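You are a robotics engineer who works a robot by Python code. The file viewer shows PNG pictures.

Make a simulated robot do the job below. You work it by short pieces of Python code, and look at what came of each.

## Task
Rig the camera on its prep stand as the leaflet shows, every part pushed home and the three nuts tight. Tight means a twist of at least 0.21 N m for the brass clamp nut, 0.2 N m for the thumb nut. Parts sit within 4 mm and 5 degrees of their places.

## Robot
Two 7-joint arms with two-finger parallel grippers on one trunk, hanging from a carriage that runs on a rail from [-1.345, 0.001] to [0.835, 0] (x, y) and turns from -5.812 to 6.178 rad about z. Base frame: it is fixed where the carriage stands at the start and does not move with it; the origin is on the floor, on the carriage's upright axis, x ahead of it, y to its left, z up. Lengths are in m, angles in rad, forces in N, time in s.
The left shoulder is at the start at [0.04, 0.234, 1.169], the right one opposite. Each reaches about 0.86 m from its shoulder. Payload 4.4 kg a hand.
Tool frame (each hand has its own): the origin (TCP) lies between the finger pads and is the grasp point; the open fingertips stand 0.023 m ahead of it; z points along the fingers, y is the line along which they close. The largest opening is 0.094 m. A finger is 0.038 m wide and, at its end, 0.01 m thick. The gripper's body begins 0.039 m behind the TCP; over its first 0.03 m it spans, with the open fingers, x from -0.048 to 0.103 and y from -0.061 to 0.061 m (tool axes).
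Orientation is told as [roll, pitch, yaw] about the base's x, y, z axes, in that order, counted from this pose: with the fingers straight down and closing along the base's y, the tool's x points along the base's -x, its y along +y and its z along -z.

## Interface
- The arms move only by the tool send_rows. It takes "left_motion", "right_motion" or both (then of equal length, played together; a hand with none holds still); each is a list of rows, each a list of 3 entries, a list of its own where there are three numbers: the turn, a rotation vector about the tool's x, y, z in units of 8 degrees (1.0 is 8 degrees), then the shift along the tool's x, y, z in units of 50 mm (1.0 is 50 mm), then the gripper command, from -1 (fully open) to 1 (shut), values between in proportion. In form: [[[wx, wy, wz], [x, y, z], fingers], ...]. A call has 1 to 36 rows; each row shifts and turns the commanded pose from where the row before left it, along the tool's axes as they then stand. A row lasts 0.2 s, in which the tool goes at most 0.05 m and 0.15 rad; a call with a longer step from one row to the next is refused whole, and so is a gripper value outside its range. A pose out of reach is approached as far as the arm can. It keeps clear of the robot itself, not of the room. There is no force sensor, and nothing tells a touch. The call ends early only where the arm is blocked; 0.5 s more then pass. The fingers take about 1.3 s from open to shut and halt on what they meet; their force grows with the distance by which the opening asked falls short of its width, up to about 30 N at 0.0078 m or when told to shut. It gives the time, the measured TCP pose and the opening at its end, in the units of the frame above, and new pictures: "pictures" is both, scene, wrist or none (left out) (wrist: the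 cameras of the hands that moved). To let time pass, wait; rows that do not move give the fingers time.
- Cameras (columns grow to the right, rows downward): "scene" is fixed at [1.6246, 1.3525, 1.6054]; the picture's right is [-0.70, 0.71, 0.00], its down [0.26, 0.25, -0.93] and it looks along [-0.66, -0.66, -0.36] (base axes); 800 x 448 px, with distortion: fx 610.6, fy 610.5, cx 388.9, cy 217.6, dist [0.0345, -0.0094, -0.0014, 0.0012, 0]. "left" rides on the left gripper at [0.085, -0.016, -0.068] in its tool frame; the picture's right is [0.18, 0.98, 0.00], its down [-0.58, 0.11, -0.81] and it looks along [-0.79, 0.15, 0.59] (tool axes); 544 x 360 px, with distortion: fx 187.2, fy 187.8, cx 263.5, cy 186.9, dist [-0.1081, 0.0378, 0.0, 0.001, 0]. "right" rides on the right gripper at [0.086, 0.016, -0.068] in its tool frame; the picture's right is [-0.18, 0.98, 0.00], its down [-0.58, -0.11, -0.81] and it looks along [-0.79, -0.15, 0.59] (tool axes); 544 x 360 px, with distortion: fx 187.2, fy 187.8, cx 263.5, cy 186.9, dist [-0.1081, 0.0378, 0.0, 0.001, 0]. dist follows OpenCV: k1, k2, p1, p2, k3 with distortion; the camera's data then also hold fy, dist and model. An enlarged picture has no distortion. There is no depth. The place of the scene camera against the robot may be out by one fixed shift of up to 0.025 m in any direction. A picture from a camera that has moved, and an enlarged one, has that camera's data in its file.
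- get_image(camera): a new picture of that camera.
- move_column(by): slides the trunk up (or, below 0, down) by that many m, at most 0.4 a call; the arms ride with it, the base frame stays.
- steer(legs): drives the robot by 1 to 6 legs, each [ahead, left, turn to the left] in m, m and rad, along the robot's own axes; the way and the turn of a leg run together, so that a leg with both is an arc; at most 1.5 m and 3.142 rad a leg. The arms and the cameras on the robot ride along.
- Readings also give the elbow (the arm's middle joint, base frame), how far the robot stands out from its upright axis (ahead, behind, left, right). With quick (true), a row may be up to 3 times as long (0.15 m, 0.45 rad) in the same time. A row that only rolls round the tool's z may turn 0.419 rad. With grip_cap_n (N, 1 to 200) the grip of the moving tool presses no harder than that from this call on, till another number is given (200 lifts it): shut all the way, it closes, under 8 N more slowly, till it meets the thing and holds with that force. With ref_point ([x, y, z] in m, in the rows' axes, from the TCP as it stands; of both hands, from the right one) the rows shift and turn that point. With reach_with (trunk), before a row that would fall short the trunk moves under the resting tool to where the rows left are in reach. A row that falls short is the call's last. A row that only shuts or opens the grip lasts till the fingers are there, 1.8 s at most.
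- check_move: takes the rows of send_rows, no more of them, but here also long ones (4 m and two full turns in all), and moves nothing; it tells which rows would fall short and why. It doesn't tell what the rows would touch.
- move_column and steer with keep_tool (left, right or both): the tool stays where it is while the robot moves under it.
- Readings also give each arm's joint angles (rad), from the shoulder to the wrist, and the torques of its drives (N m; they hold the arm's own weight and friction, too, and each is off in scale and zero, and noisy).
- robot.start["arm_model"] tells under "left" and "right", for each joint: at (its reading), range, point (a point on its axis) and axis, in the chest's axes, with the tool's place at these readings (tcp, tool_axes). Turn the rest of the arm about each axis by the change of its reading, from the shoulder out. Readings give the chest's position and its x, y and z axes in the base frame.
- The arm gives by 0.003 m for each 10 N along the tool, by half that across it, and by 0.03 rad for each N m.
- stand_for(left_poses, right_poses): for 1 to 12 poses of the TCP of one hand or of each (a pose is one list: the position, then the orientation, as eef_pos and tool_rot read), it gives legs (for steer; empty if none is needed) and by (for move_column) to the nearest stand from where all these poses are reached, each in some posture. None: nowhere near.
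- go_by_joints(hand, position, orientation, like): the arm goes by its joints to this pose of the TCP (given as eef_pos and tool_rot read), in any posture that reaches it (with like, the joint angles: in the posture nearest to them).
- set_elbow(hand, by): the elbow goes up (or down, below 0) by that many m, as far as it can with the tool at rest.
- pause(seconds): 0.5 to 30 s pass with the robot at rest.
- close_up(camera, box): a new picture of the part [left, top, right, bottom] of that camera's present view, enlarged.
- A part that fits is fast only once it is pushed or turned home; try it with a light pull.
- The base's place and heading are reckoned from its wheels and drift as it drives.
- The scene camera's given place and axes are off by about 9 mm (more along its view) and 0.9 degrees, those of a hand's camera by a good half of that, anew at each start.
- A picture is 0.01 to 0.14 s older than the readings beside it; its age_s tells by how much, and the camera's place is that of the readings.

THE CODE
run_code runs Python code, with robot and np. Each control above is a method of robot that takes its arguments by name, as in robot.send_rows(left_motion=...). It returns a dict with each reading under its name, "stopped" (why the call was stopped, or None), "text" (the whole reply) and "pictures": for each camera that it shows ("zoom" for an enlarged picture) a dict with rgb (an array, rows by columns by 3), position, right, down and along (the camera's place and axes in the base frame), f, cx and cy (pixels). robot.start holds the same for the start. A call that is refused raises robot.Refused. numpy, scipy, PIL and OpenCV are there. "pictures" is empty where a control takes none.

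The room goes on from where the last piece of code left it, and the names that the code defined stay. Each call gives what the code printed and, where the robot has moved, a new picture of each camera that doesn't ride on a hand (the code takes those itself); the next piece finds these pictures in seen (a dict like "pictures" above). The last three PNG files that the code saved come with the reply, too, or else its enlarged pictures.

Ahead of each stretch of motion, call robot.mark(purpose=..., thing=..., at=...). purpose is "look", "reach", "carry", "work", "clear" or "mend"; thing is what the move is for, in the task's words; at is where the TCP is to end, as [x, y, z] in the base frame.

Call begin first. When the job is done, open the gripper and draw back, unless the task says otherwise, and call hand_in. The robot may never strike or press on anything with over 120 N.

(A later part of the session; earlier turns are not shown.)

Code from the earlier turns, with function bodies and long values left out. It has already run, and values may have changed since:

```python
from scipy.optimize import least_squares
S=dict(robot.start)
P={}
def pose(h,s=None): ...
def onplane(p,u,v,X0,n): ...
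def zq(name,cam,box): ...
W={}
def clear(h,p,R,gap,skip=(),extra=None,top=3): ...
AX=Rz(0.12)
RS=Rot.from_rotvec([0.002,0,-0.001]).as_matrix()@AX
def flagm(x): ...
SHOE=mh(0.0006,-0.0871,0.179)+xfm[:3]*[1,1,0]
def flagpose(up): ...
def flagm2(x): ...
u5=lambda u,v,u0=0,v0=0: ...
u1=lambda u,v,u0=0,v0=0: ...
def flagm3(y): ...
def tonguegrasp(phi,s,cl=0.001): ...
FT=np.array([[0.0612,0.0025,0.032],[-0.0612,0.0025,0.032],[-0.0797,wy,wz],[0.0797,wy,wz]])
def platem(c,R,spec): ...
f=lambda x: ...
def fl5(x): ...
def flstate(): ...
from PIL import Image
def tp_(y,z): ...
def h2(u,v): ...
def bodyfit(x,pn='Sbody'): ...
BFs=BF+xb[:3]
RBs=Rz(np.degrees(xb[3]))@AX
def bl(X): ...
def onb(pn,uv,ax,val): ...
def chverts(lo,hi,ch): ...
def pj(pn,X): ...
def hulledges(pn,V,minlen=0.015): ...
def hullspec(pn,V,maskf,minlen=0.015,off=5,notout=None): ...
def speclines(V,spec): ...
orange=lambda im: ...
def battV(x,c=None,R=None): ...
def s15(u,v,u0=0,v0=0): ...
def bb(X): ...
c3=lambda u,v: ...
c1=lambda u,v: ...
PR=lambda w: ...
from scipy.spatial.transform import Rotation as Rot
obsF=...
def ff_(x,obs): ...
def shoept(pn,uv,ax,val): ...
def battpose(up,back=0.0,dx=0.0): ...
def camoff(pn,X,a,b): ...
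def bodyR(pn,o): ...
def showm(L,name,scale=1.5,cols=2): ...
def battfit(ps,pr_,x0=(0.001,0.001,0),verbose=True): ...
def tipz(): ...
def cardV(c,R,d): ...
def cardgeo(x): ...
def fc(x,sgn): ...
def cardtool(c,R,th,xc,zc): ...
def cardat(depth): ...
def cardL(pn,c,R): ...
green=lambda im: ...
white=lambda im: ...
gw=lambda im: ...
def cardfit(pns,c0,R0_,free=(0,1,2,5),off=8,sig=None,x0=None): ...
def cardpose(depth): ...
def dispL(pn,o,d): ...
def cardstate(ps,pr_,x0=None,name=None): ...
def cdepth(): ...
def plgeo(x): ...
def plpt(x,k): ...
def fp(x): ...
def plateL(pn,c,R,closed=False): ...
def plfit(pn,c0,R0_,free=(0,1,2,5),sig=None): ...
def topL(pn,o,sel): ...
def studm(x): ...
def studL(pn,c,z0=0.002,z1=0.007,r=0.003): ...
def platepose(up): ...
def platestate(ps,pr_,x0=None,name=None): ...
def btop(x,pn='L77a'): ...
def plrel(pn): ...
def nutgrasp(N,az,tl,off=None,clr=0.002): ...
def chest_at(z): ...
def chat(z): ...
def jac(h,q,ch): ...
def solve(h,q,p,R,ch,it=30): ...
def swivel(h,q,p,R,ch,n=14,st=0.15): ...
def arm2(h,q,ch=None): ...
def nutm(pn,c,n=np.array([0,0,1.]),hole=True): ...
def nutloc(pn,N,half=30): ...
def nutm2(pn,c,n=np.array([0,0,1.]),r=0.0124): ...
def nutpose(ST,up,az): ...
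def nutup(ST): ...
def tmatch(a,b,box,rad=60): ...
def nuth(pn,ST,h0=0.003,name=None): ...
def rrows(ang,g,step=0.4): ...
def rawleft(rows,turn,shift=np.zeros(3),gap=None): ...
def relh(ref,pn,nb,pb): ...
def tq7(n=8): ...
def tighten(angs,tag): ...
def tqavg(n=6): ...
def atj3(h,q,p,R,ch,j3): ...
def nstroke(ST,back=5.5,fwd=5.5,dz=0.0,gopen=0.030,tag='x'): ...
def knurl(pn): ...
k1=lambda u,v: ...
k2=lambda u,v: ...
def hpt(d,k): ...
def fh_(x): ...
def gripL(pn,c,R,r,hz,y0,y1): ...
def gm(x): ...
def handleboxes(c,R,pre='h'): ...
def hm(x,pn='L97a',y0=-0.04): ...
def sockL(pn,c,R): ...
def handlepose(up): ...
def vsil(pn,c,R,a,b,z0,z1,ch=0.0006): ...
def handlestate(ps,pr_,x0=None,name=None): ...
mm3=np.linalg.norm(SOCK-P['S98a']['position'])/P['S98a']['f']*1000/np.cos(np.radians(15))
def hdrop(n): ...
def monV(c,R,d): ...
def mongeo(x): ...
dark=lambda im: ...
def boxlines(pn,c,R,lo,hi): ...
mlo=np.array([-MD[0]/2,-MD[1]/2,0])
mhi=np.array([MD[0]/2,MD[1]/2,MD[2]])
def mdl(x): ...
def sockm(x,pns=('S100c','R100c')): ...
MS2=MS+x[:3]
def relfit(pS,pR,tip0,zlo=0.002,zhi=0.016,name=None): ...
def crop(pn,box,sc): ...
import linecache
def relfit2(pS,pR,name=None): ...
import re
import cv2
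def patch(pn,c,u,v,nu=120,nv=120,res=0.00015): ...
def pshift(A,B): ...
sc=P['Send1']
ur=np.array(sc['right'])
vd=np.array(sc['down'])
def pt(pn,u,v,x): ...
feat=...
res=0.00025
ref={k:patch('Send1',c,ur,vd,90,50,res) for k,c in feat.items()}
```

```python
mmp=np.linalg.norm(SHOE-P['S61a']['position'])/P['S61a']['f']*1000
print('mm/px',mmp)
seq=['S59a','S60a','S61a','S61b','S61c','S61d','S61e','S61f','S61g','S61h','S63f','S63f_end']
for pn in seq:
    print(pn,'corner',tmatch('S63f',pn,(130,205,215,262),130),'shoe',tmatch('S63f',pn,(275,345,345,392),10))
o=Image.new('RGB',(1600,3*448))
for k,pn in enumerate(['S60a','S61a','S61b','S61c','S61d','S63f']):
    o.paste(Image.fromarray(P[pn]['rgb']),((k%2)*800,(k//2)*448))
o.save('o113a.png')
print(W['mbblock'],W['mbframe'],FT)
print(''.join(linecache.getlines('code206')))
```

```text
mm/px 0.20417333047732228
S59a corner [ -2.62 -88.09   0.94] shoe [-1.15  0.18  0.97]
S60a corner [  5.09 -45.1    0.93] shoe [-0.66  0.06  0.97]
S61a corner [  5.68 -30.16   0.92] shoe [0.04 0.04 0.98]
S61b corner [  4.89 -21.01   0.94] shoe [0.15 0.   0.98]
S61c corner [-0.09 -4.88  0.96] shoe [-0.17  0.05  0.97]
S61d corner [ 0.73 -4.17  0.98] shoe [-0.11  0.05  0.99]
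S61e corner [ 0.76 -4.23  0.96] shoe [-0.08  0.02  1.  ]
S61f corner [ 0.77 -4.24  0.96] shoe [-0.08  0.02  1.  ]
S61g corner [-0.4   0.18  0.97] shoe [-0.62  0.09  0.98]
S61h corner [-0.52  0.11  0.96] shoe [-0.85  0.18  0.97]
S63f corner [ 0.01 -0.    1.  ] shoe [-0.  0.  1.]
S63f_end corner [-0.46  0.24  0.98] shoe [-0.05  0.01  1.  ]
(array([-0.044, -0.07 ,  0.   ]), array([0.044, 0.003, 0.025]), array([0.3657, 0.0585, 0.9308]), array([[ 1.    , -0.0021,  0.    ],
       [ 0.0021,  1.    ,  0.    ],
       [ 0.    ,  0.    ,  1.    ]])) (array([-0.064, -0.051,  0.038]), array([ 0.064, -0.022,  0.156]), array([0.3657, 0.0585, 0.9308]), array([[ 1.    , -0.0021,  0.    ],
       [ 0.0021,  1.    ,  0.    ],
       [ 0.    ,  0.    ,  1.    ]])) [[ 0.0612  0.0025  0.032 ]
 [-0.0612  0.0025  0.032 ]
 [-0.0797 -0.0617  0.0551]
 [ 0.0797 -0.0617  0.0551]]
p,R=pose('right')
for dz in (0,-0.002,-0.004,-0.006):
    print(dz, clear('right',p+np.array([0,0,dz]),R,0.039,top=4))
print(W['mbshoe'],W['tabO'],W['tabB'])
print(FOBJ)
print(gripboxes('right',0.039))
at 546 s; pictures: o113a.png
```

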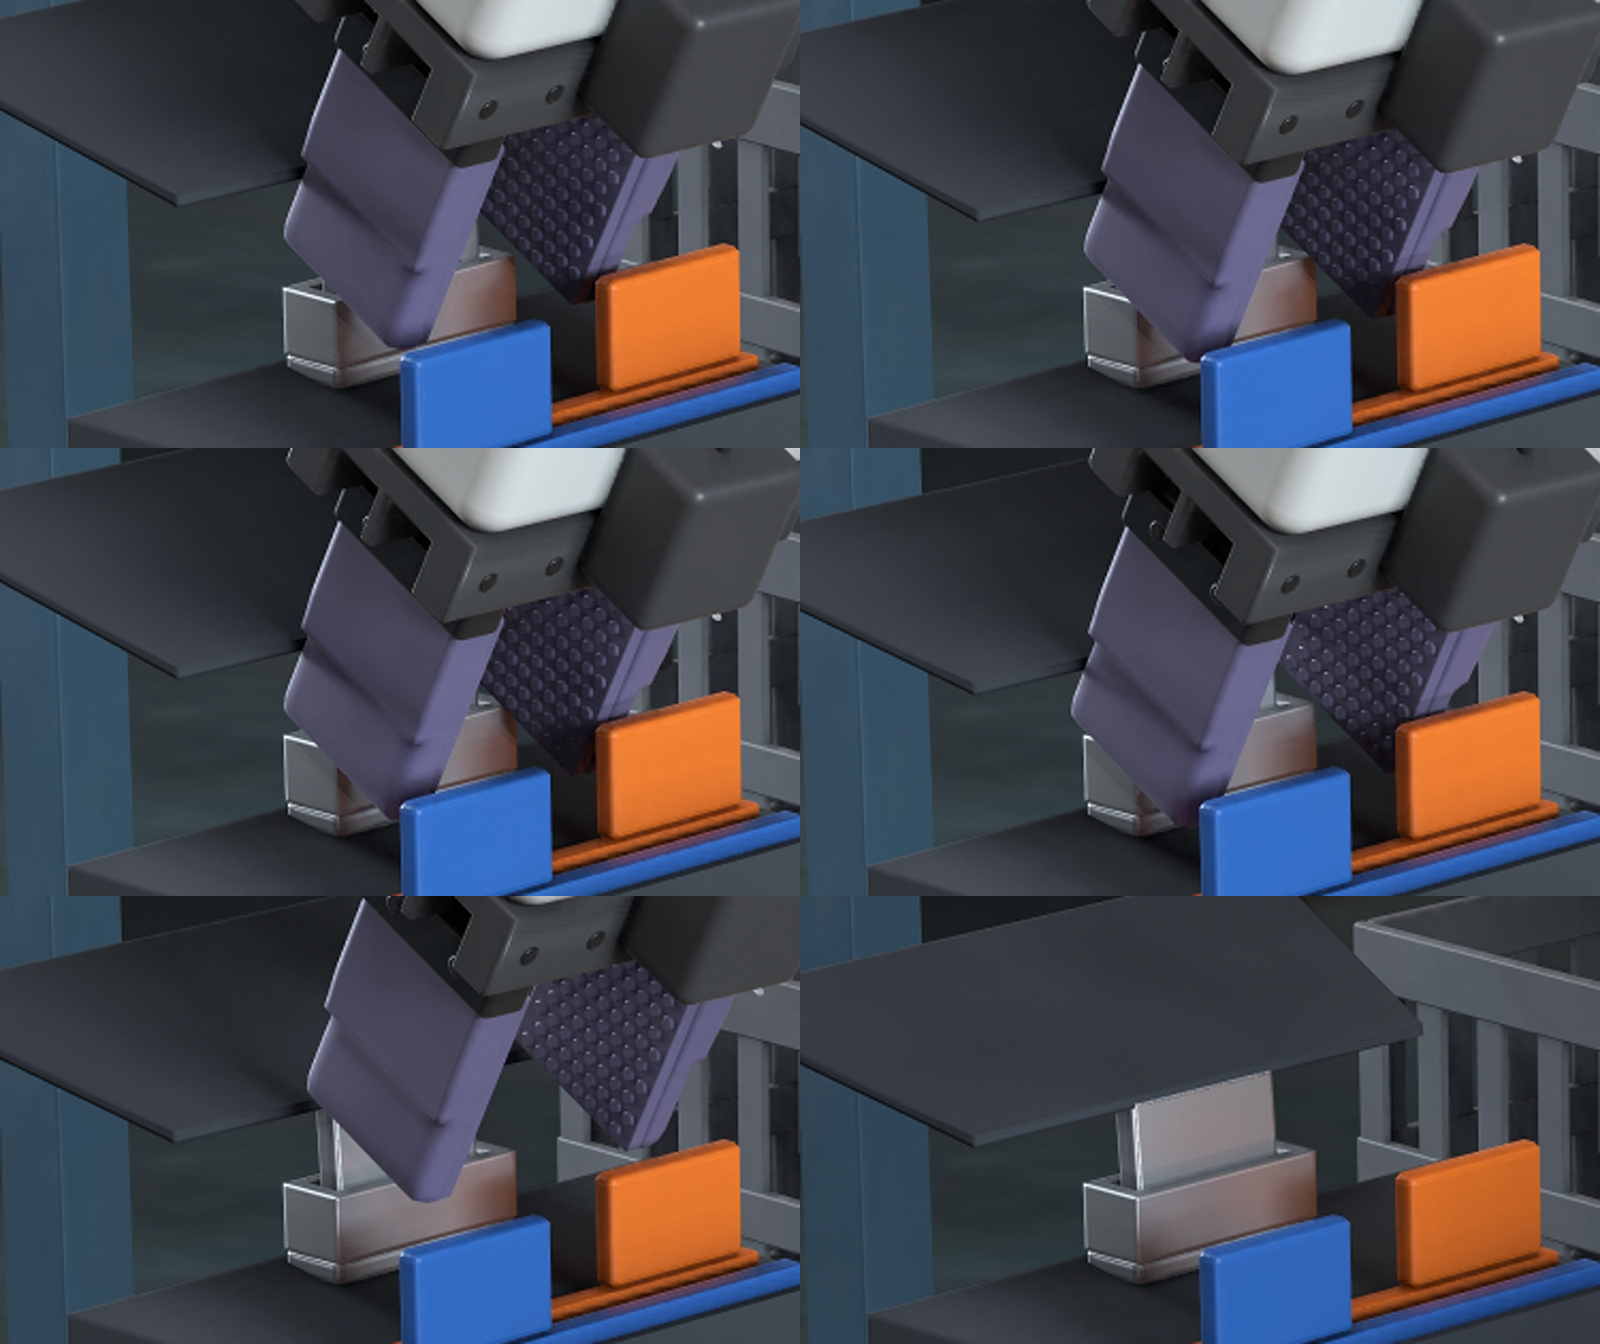

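```python
zq('S99end','scene',P['S98a']['box'])
o=Image.new('RGB',(1600,3*448))
for k,pn in enumerate(['S99a','S99b','S99c','S99d','S99e','S99end']):
    o.paste(Image.fromarray(P[pn]['rgb']),((k%2)*800,(k//2)*448))
o.save('o114a.png')
print(mm3)
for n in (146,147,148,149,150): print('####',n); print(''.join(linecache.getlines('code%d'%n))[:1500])
```

```text
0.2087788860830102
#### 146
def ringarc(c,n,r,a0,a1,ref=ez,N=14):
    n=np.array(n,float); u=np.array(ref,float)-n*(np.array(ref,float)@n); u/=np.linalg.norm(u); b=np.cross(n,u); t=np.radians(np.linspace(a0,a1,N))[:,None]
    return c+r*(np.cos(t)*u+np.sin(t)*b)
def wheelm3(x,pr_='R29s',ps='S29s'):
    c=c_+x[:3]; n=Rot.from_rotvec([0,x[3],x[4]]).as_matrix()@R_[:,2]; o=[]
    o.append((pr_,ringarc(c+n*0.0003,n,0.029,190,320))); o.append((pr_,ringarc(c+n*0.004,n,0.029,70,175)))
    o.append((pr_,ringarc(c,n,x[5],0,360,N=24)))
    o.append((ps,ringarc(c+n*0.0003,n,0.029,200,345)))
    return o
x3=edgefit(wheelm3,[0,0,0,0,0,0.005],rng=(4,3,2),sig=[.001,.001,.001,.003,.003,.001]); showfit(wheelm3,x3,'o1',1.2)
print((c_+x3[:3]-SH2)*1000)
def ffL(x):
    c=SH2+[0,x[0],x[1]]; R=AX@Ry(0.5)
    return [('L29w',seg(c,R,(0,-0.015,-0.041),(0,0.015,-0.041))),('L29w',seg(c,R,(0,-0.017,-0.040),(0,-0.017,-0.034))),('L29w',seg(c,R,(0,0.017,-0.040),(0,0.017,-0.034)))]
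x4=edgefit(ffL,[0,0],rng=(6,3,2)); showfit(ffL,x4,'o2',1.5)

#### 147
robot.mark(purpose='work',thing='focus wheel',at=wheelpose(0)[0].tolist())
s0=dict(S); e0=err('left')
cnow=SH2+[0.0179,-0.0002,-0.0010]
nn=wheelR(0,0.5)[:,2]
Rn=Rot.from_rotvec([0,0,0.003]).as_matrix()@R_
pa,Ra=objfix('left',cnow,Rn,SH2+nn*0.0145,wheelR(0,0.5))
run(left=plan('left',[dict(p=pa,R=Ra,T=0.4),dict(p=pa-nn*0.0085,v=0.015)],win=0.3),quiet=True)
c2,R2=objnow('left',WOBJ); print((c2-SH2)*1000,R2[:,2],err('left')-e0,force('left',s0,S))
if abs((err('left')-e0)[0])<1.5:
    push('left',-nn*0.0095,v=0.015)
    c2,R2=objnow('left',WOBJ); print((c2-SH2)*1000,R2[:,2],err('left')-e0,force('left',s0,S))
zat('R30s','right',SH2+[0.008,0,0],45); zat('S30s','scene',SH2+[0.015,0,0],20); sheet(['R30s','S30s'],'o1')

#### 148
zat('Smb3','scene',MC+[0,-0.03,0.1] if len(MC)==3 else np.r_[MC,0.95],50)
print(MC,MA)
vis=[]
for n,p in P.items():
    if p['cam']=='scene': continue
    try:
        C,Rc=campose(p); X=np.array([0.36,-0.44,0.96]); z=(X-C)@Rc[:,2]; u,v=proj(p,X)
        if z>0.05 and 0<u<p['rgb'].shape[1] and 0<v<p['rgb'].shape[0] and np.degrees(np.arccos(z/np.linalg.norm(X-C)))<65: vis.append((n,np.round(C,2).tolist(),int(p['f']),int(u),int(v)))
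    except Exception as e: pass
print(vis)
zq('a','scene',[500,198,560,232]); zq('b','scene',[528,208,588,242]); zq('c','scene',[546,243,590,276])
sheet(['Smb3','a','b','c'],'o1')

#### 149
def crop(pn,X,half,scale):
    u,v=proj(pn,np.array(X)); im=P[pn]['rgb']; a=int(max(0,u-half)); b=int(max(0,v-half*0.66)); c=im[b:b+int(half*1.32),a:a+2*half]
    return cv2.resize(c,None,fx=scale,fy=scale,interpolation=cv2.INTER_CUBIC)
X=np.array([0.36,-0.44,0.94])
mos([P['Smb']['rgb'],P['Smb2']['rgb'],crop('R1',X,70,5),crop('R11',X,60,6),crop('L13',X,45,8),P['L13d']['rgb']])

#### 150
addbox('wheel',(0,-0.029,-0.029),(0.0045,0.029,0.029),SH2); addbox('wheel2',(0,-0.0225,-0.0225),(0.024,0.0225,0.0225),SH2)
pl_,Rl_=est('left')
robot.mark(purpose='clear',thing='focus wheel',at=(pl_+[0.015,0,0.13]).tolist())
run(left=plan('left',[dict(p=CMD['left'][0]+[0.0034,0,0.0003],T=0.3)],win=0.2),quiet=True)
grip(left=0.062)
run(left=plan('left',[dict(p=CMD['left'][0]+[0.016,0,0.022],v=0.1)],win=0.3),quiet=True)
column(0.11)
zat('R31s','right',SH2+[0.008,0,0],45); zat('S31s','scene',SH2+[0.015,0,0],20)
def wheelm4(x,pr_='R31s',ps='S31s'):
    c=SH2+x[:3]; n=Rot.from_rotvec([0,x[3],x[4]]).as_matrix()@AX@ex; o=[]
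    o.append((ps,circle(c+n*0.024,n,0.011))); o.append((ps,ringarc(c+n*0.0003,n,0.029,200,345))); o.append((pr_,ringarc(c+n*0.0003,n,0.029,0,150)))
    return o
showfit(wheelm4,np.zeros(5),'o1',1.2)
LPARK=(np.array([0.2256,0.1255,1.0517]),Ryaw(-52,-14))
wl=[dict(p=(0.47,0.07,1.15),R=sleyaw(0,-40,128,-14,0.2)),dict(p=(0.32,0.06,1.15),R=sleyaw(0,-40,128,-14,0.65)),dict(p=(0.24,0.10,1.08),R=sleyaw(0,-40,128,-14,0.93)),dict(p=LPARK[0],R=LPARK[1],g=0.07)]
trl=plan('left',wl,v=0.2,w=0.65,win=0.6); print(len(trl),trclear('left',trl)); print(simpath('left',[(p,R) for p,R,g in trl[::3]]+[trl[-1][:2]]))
at 546 s; pictures: o114a.png
```

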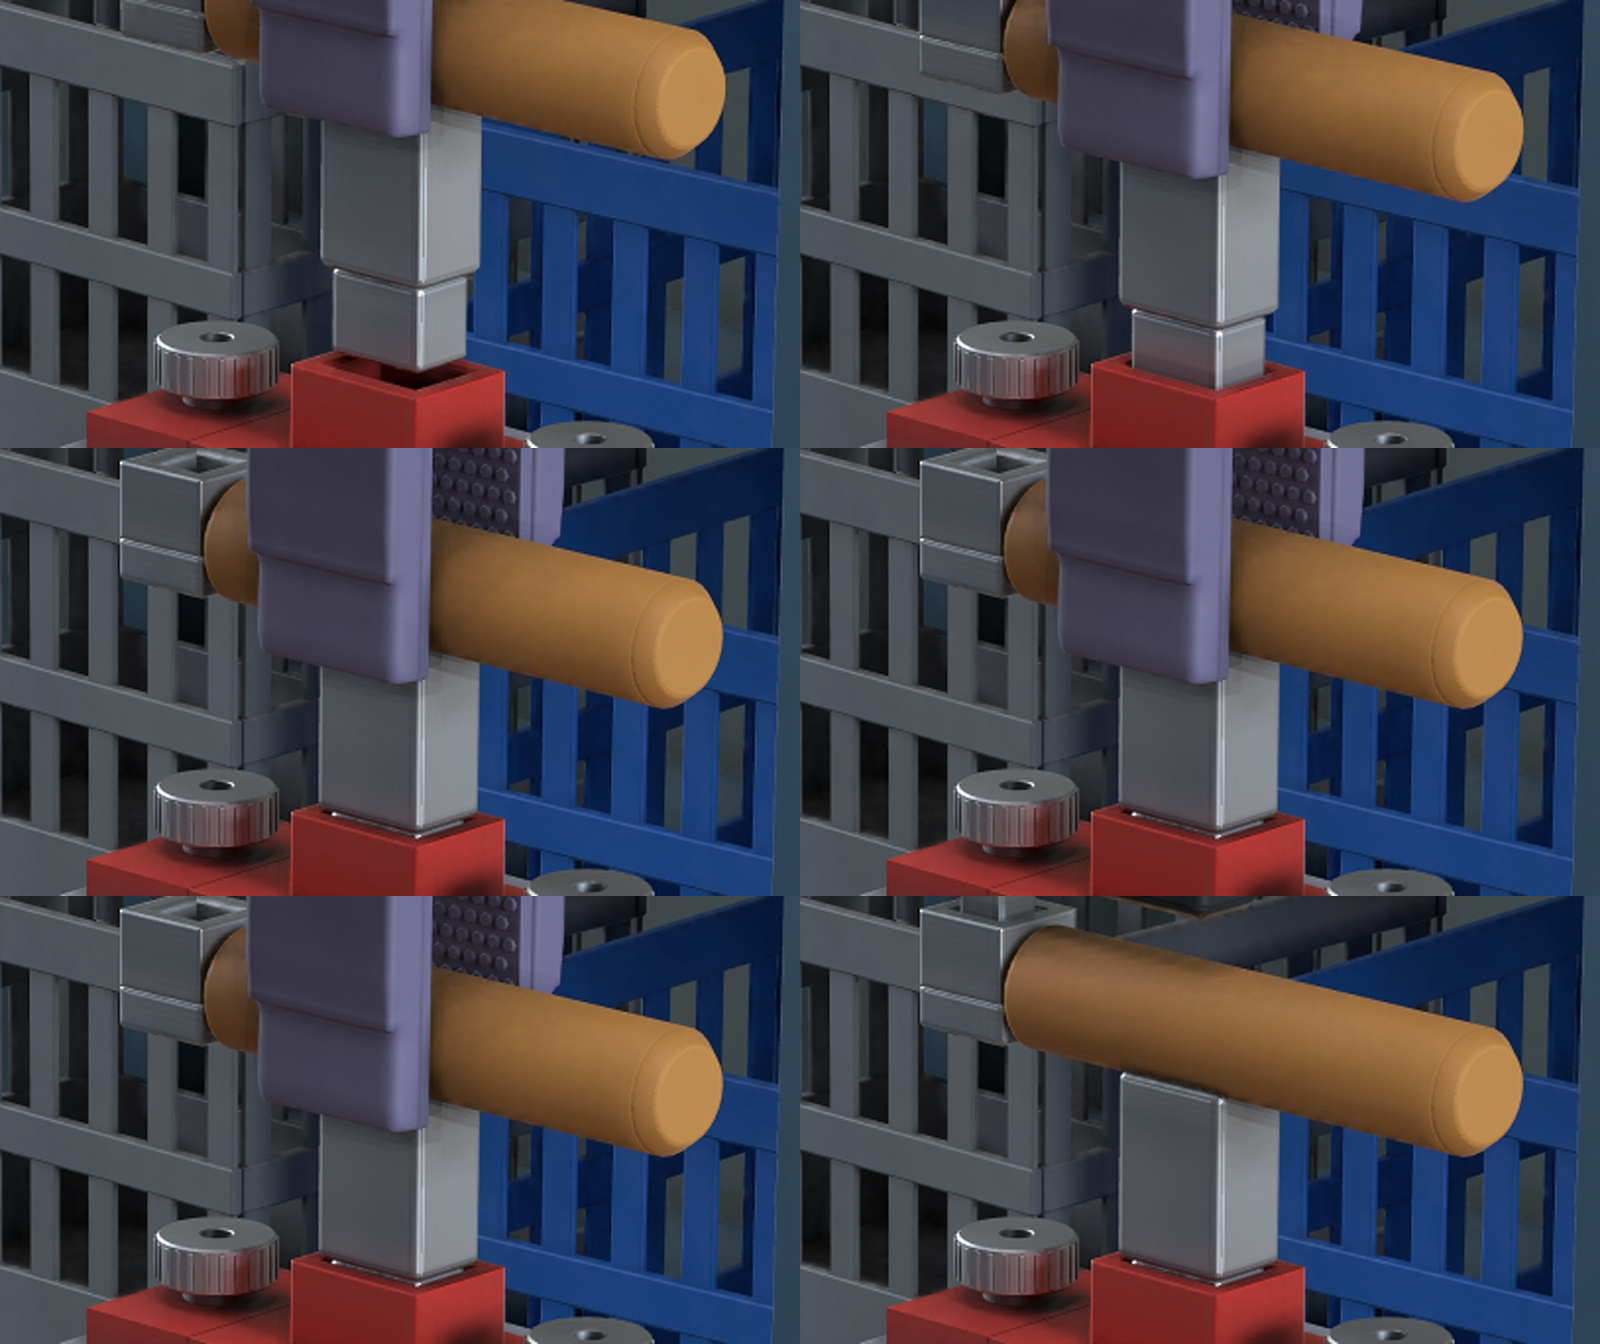

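```python
for obs in (obsF,obsF[:4]):
    r=least_squares(ff_,np.array([0,0,-0.013,0.05,0,0]),args=(obs,))
    Rf=Rot.from_rotvec(r.x[3:]).as_matrix()
    print('flag foot',np.round(r.x[:3]*1000,1),'deg',np.round(np.degrees(r.x[3:]),2),'centre shift by lean mm',np.round((Rf@FT.mean(0)-FT.mean(0))*1000,1))
print('flag drift px',tmatch('S63g','S63g_end',(120,170,220,230),8),tmatch('S63g','S63g_end',(440,100,540,160),8))
print('wheel drift px',tmatch('S31s','S31s_end',(310,170,420,310),8))
print('monitor top/bottom vs pressed',tmatch('S106a','S108a',(560,180,690,275),8),tmatch('S106a','S108a',(120,100,220,170),8))
showm(boxlines('S111a',MS2+np.array([0,0,0.0092]),np.eye(3),mlo,mhi)+boxlines('R111a',MS2+np.array([0,0,0.0092]),np.eye(3),mlo,mhi),'o115a',1.1,2)
a=robot.start['pictures']['scene']['rgb']; b=robot.get_image(camera='scene')['pictures']['scene']['rgb']
Image.fromarray(np.vstack([a,b])).resize((1440,1613),Image.LANCZOS).save('o115b.png')
for h in ('left','right'): print(h,S[h+'_finger_gap'],clear(h,*pose(h),0.09,(),None,2))
```

```text
flag foot [ -0.2  -0.7 -13.7] deg [ 3.1   0.03 -0.1 ] centre shift by lean mm [-0.  -2.3 -1.7]
flag foot [  0.6   0.4 -13. ] deg [ 2.78  0.06 -0.17] centre shift by lean mm [-0.  -2.1 -1.5]
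flag drift px [-0.06  0.14  0.99] [-0.04 -0.09  1.  ]
wheel drift px [-0.28  0.43  0.99]
monitor top/bottom vs pressed [ 0.24 -0.8   0.99] [ 0.38 -0.21  0.98]
left 0.0895 [(131.4, 'mon', [-0.019, -0.045, 0.023]), (140.3, 'hgrip', [-0.019, -0.045, 0.023])]
right 0.0894 [(89.0, 'flag', [-0.019, 0.055, 0.023]), (166.2, 'mbhood', [-0.019, 0.045, 0.023])]
at 546 s; pictures: o115a.png, o115b.png
```

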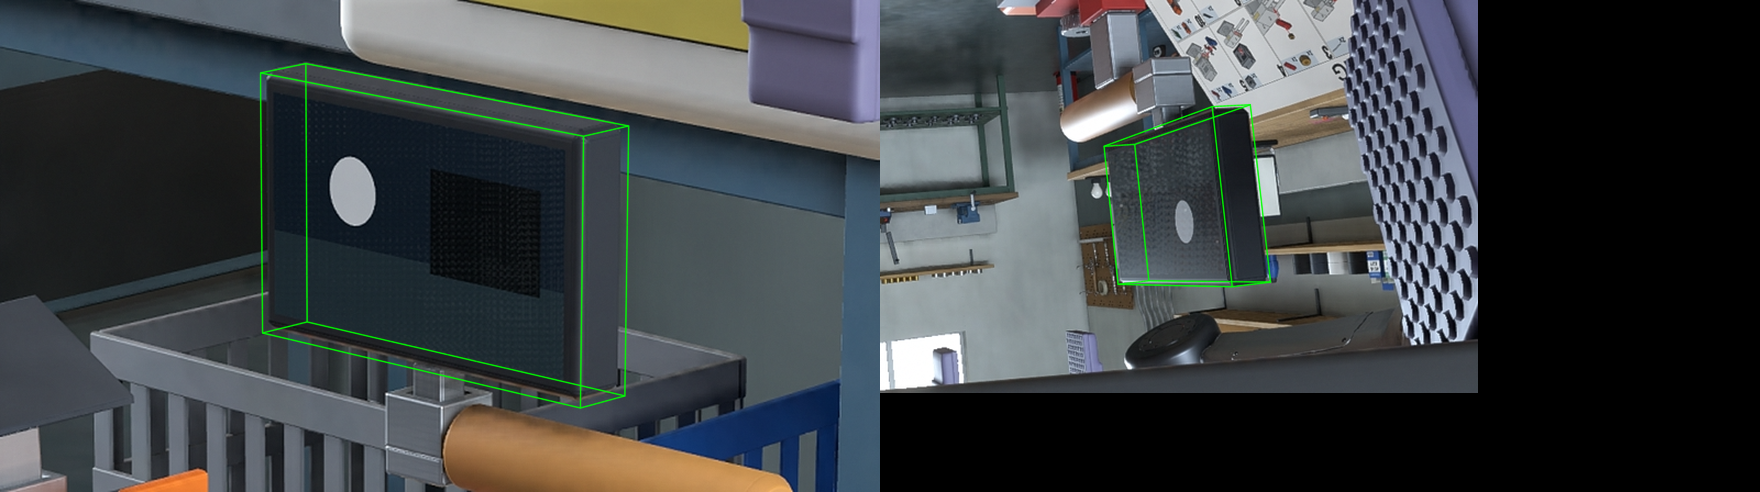

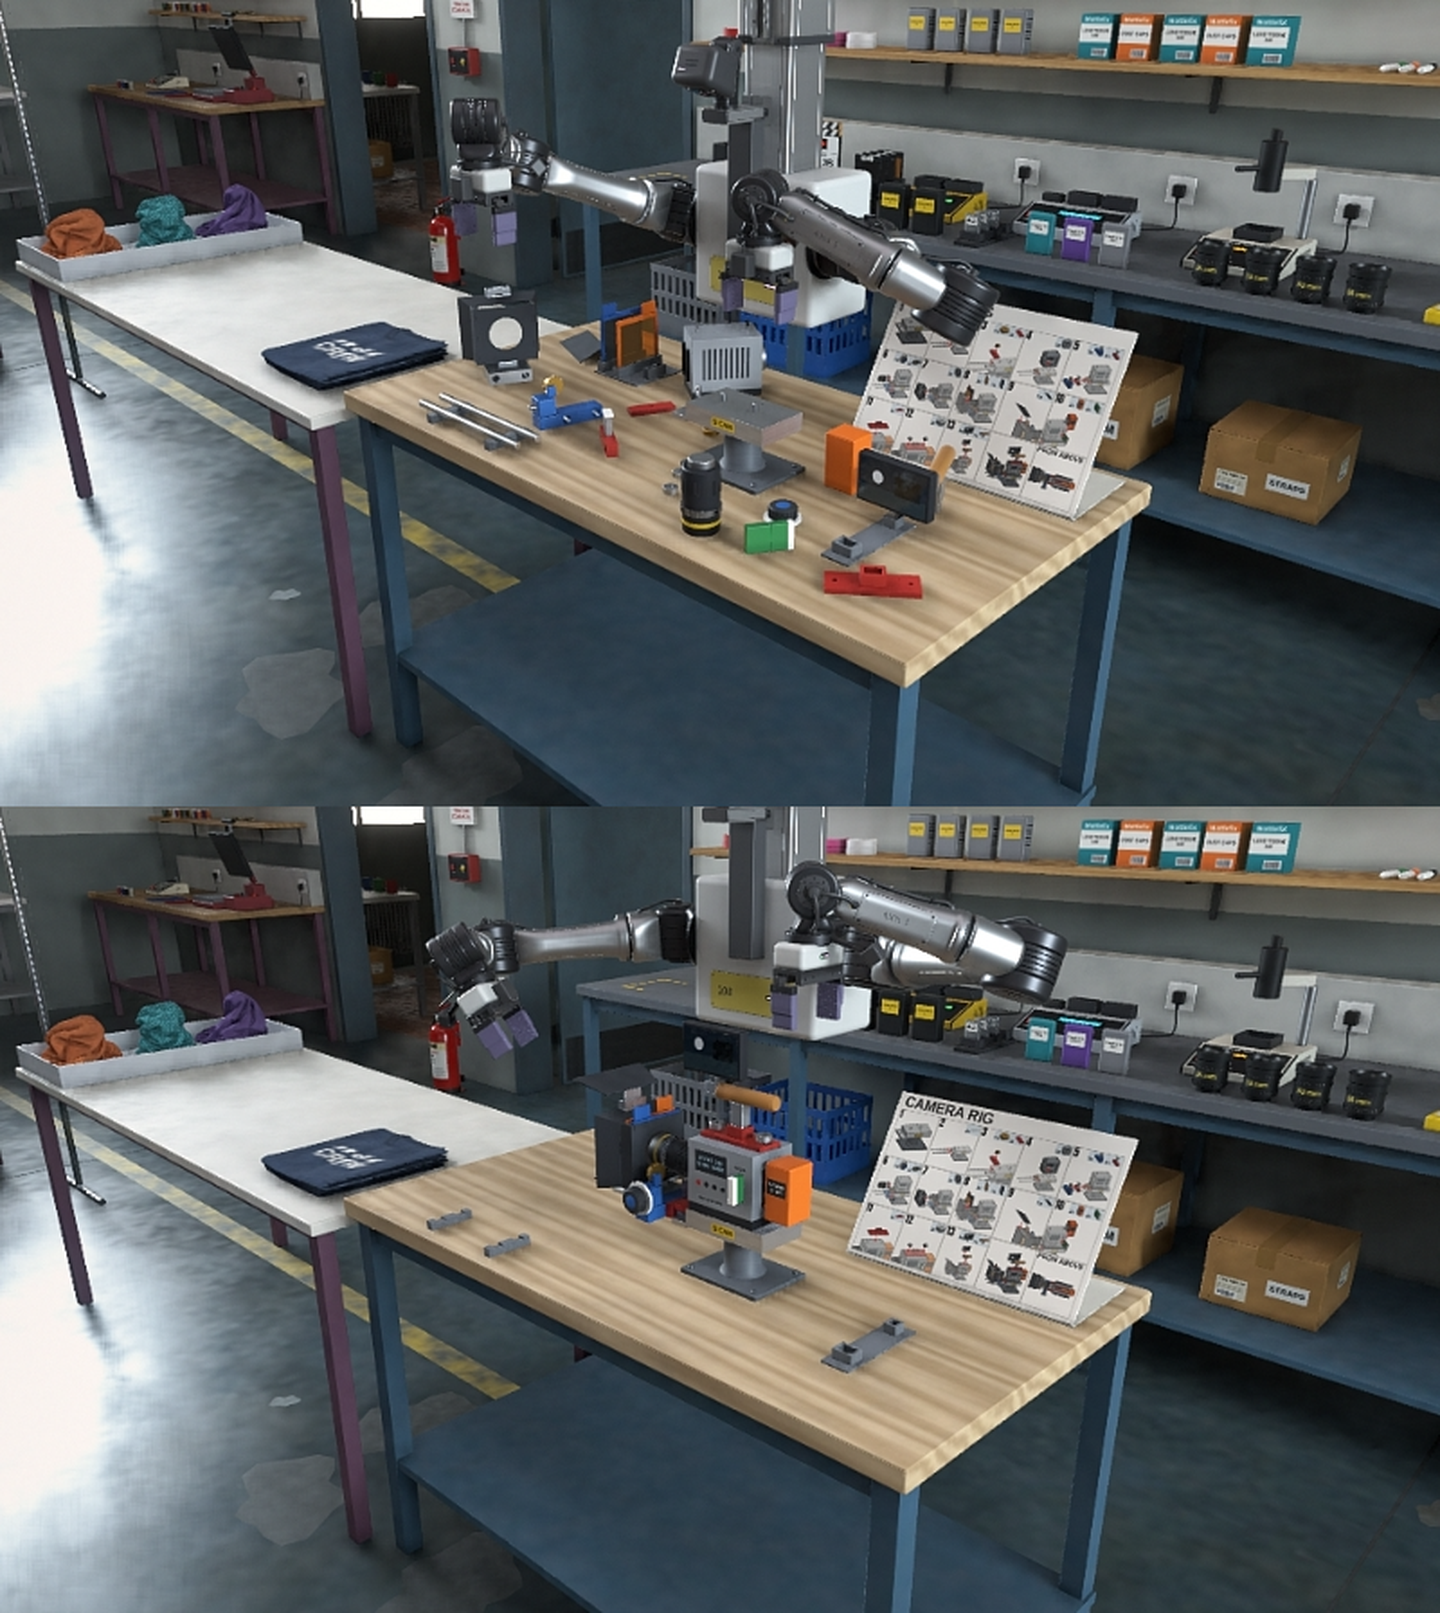

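Request:
hand_in()

```text
Handed in.
```

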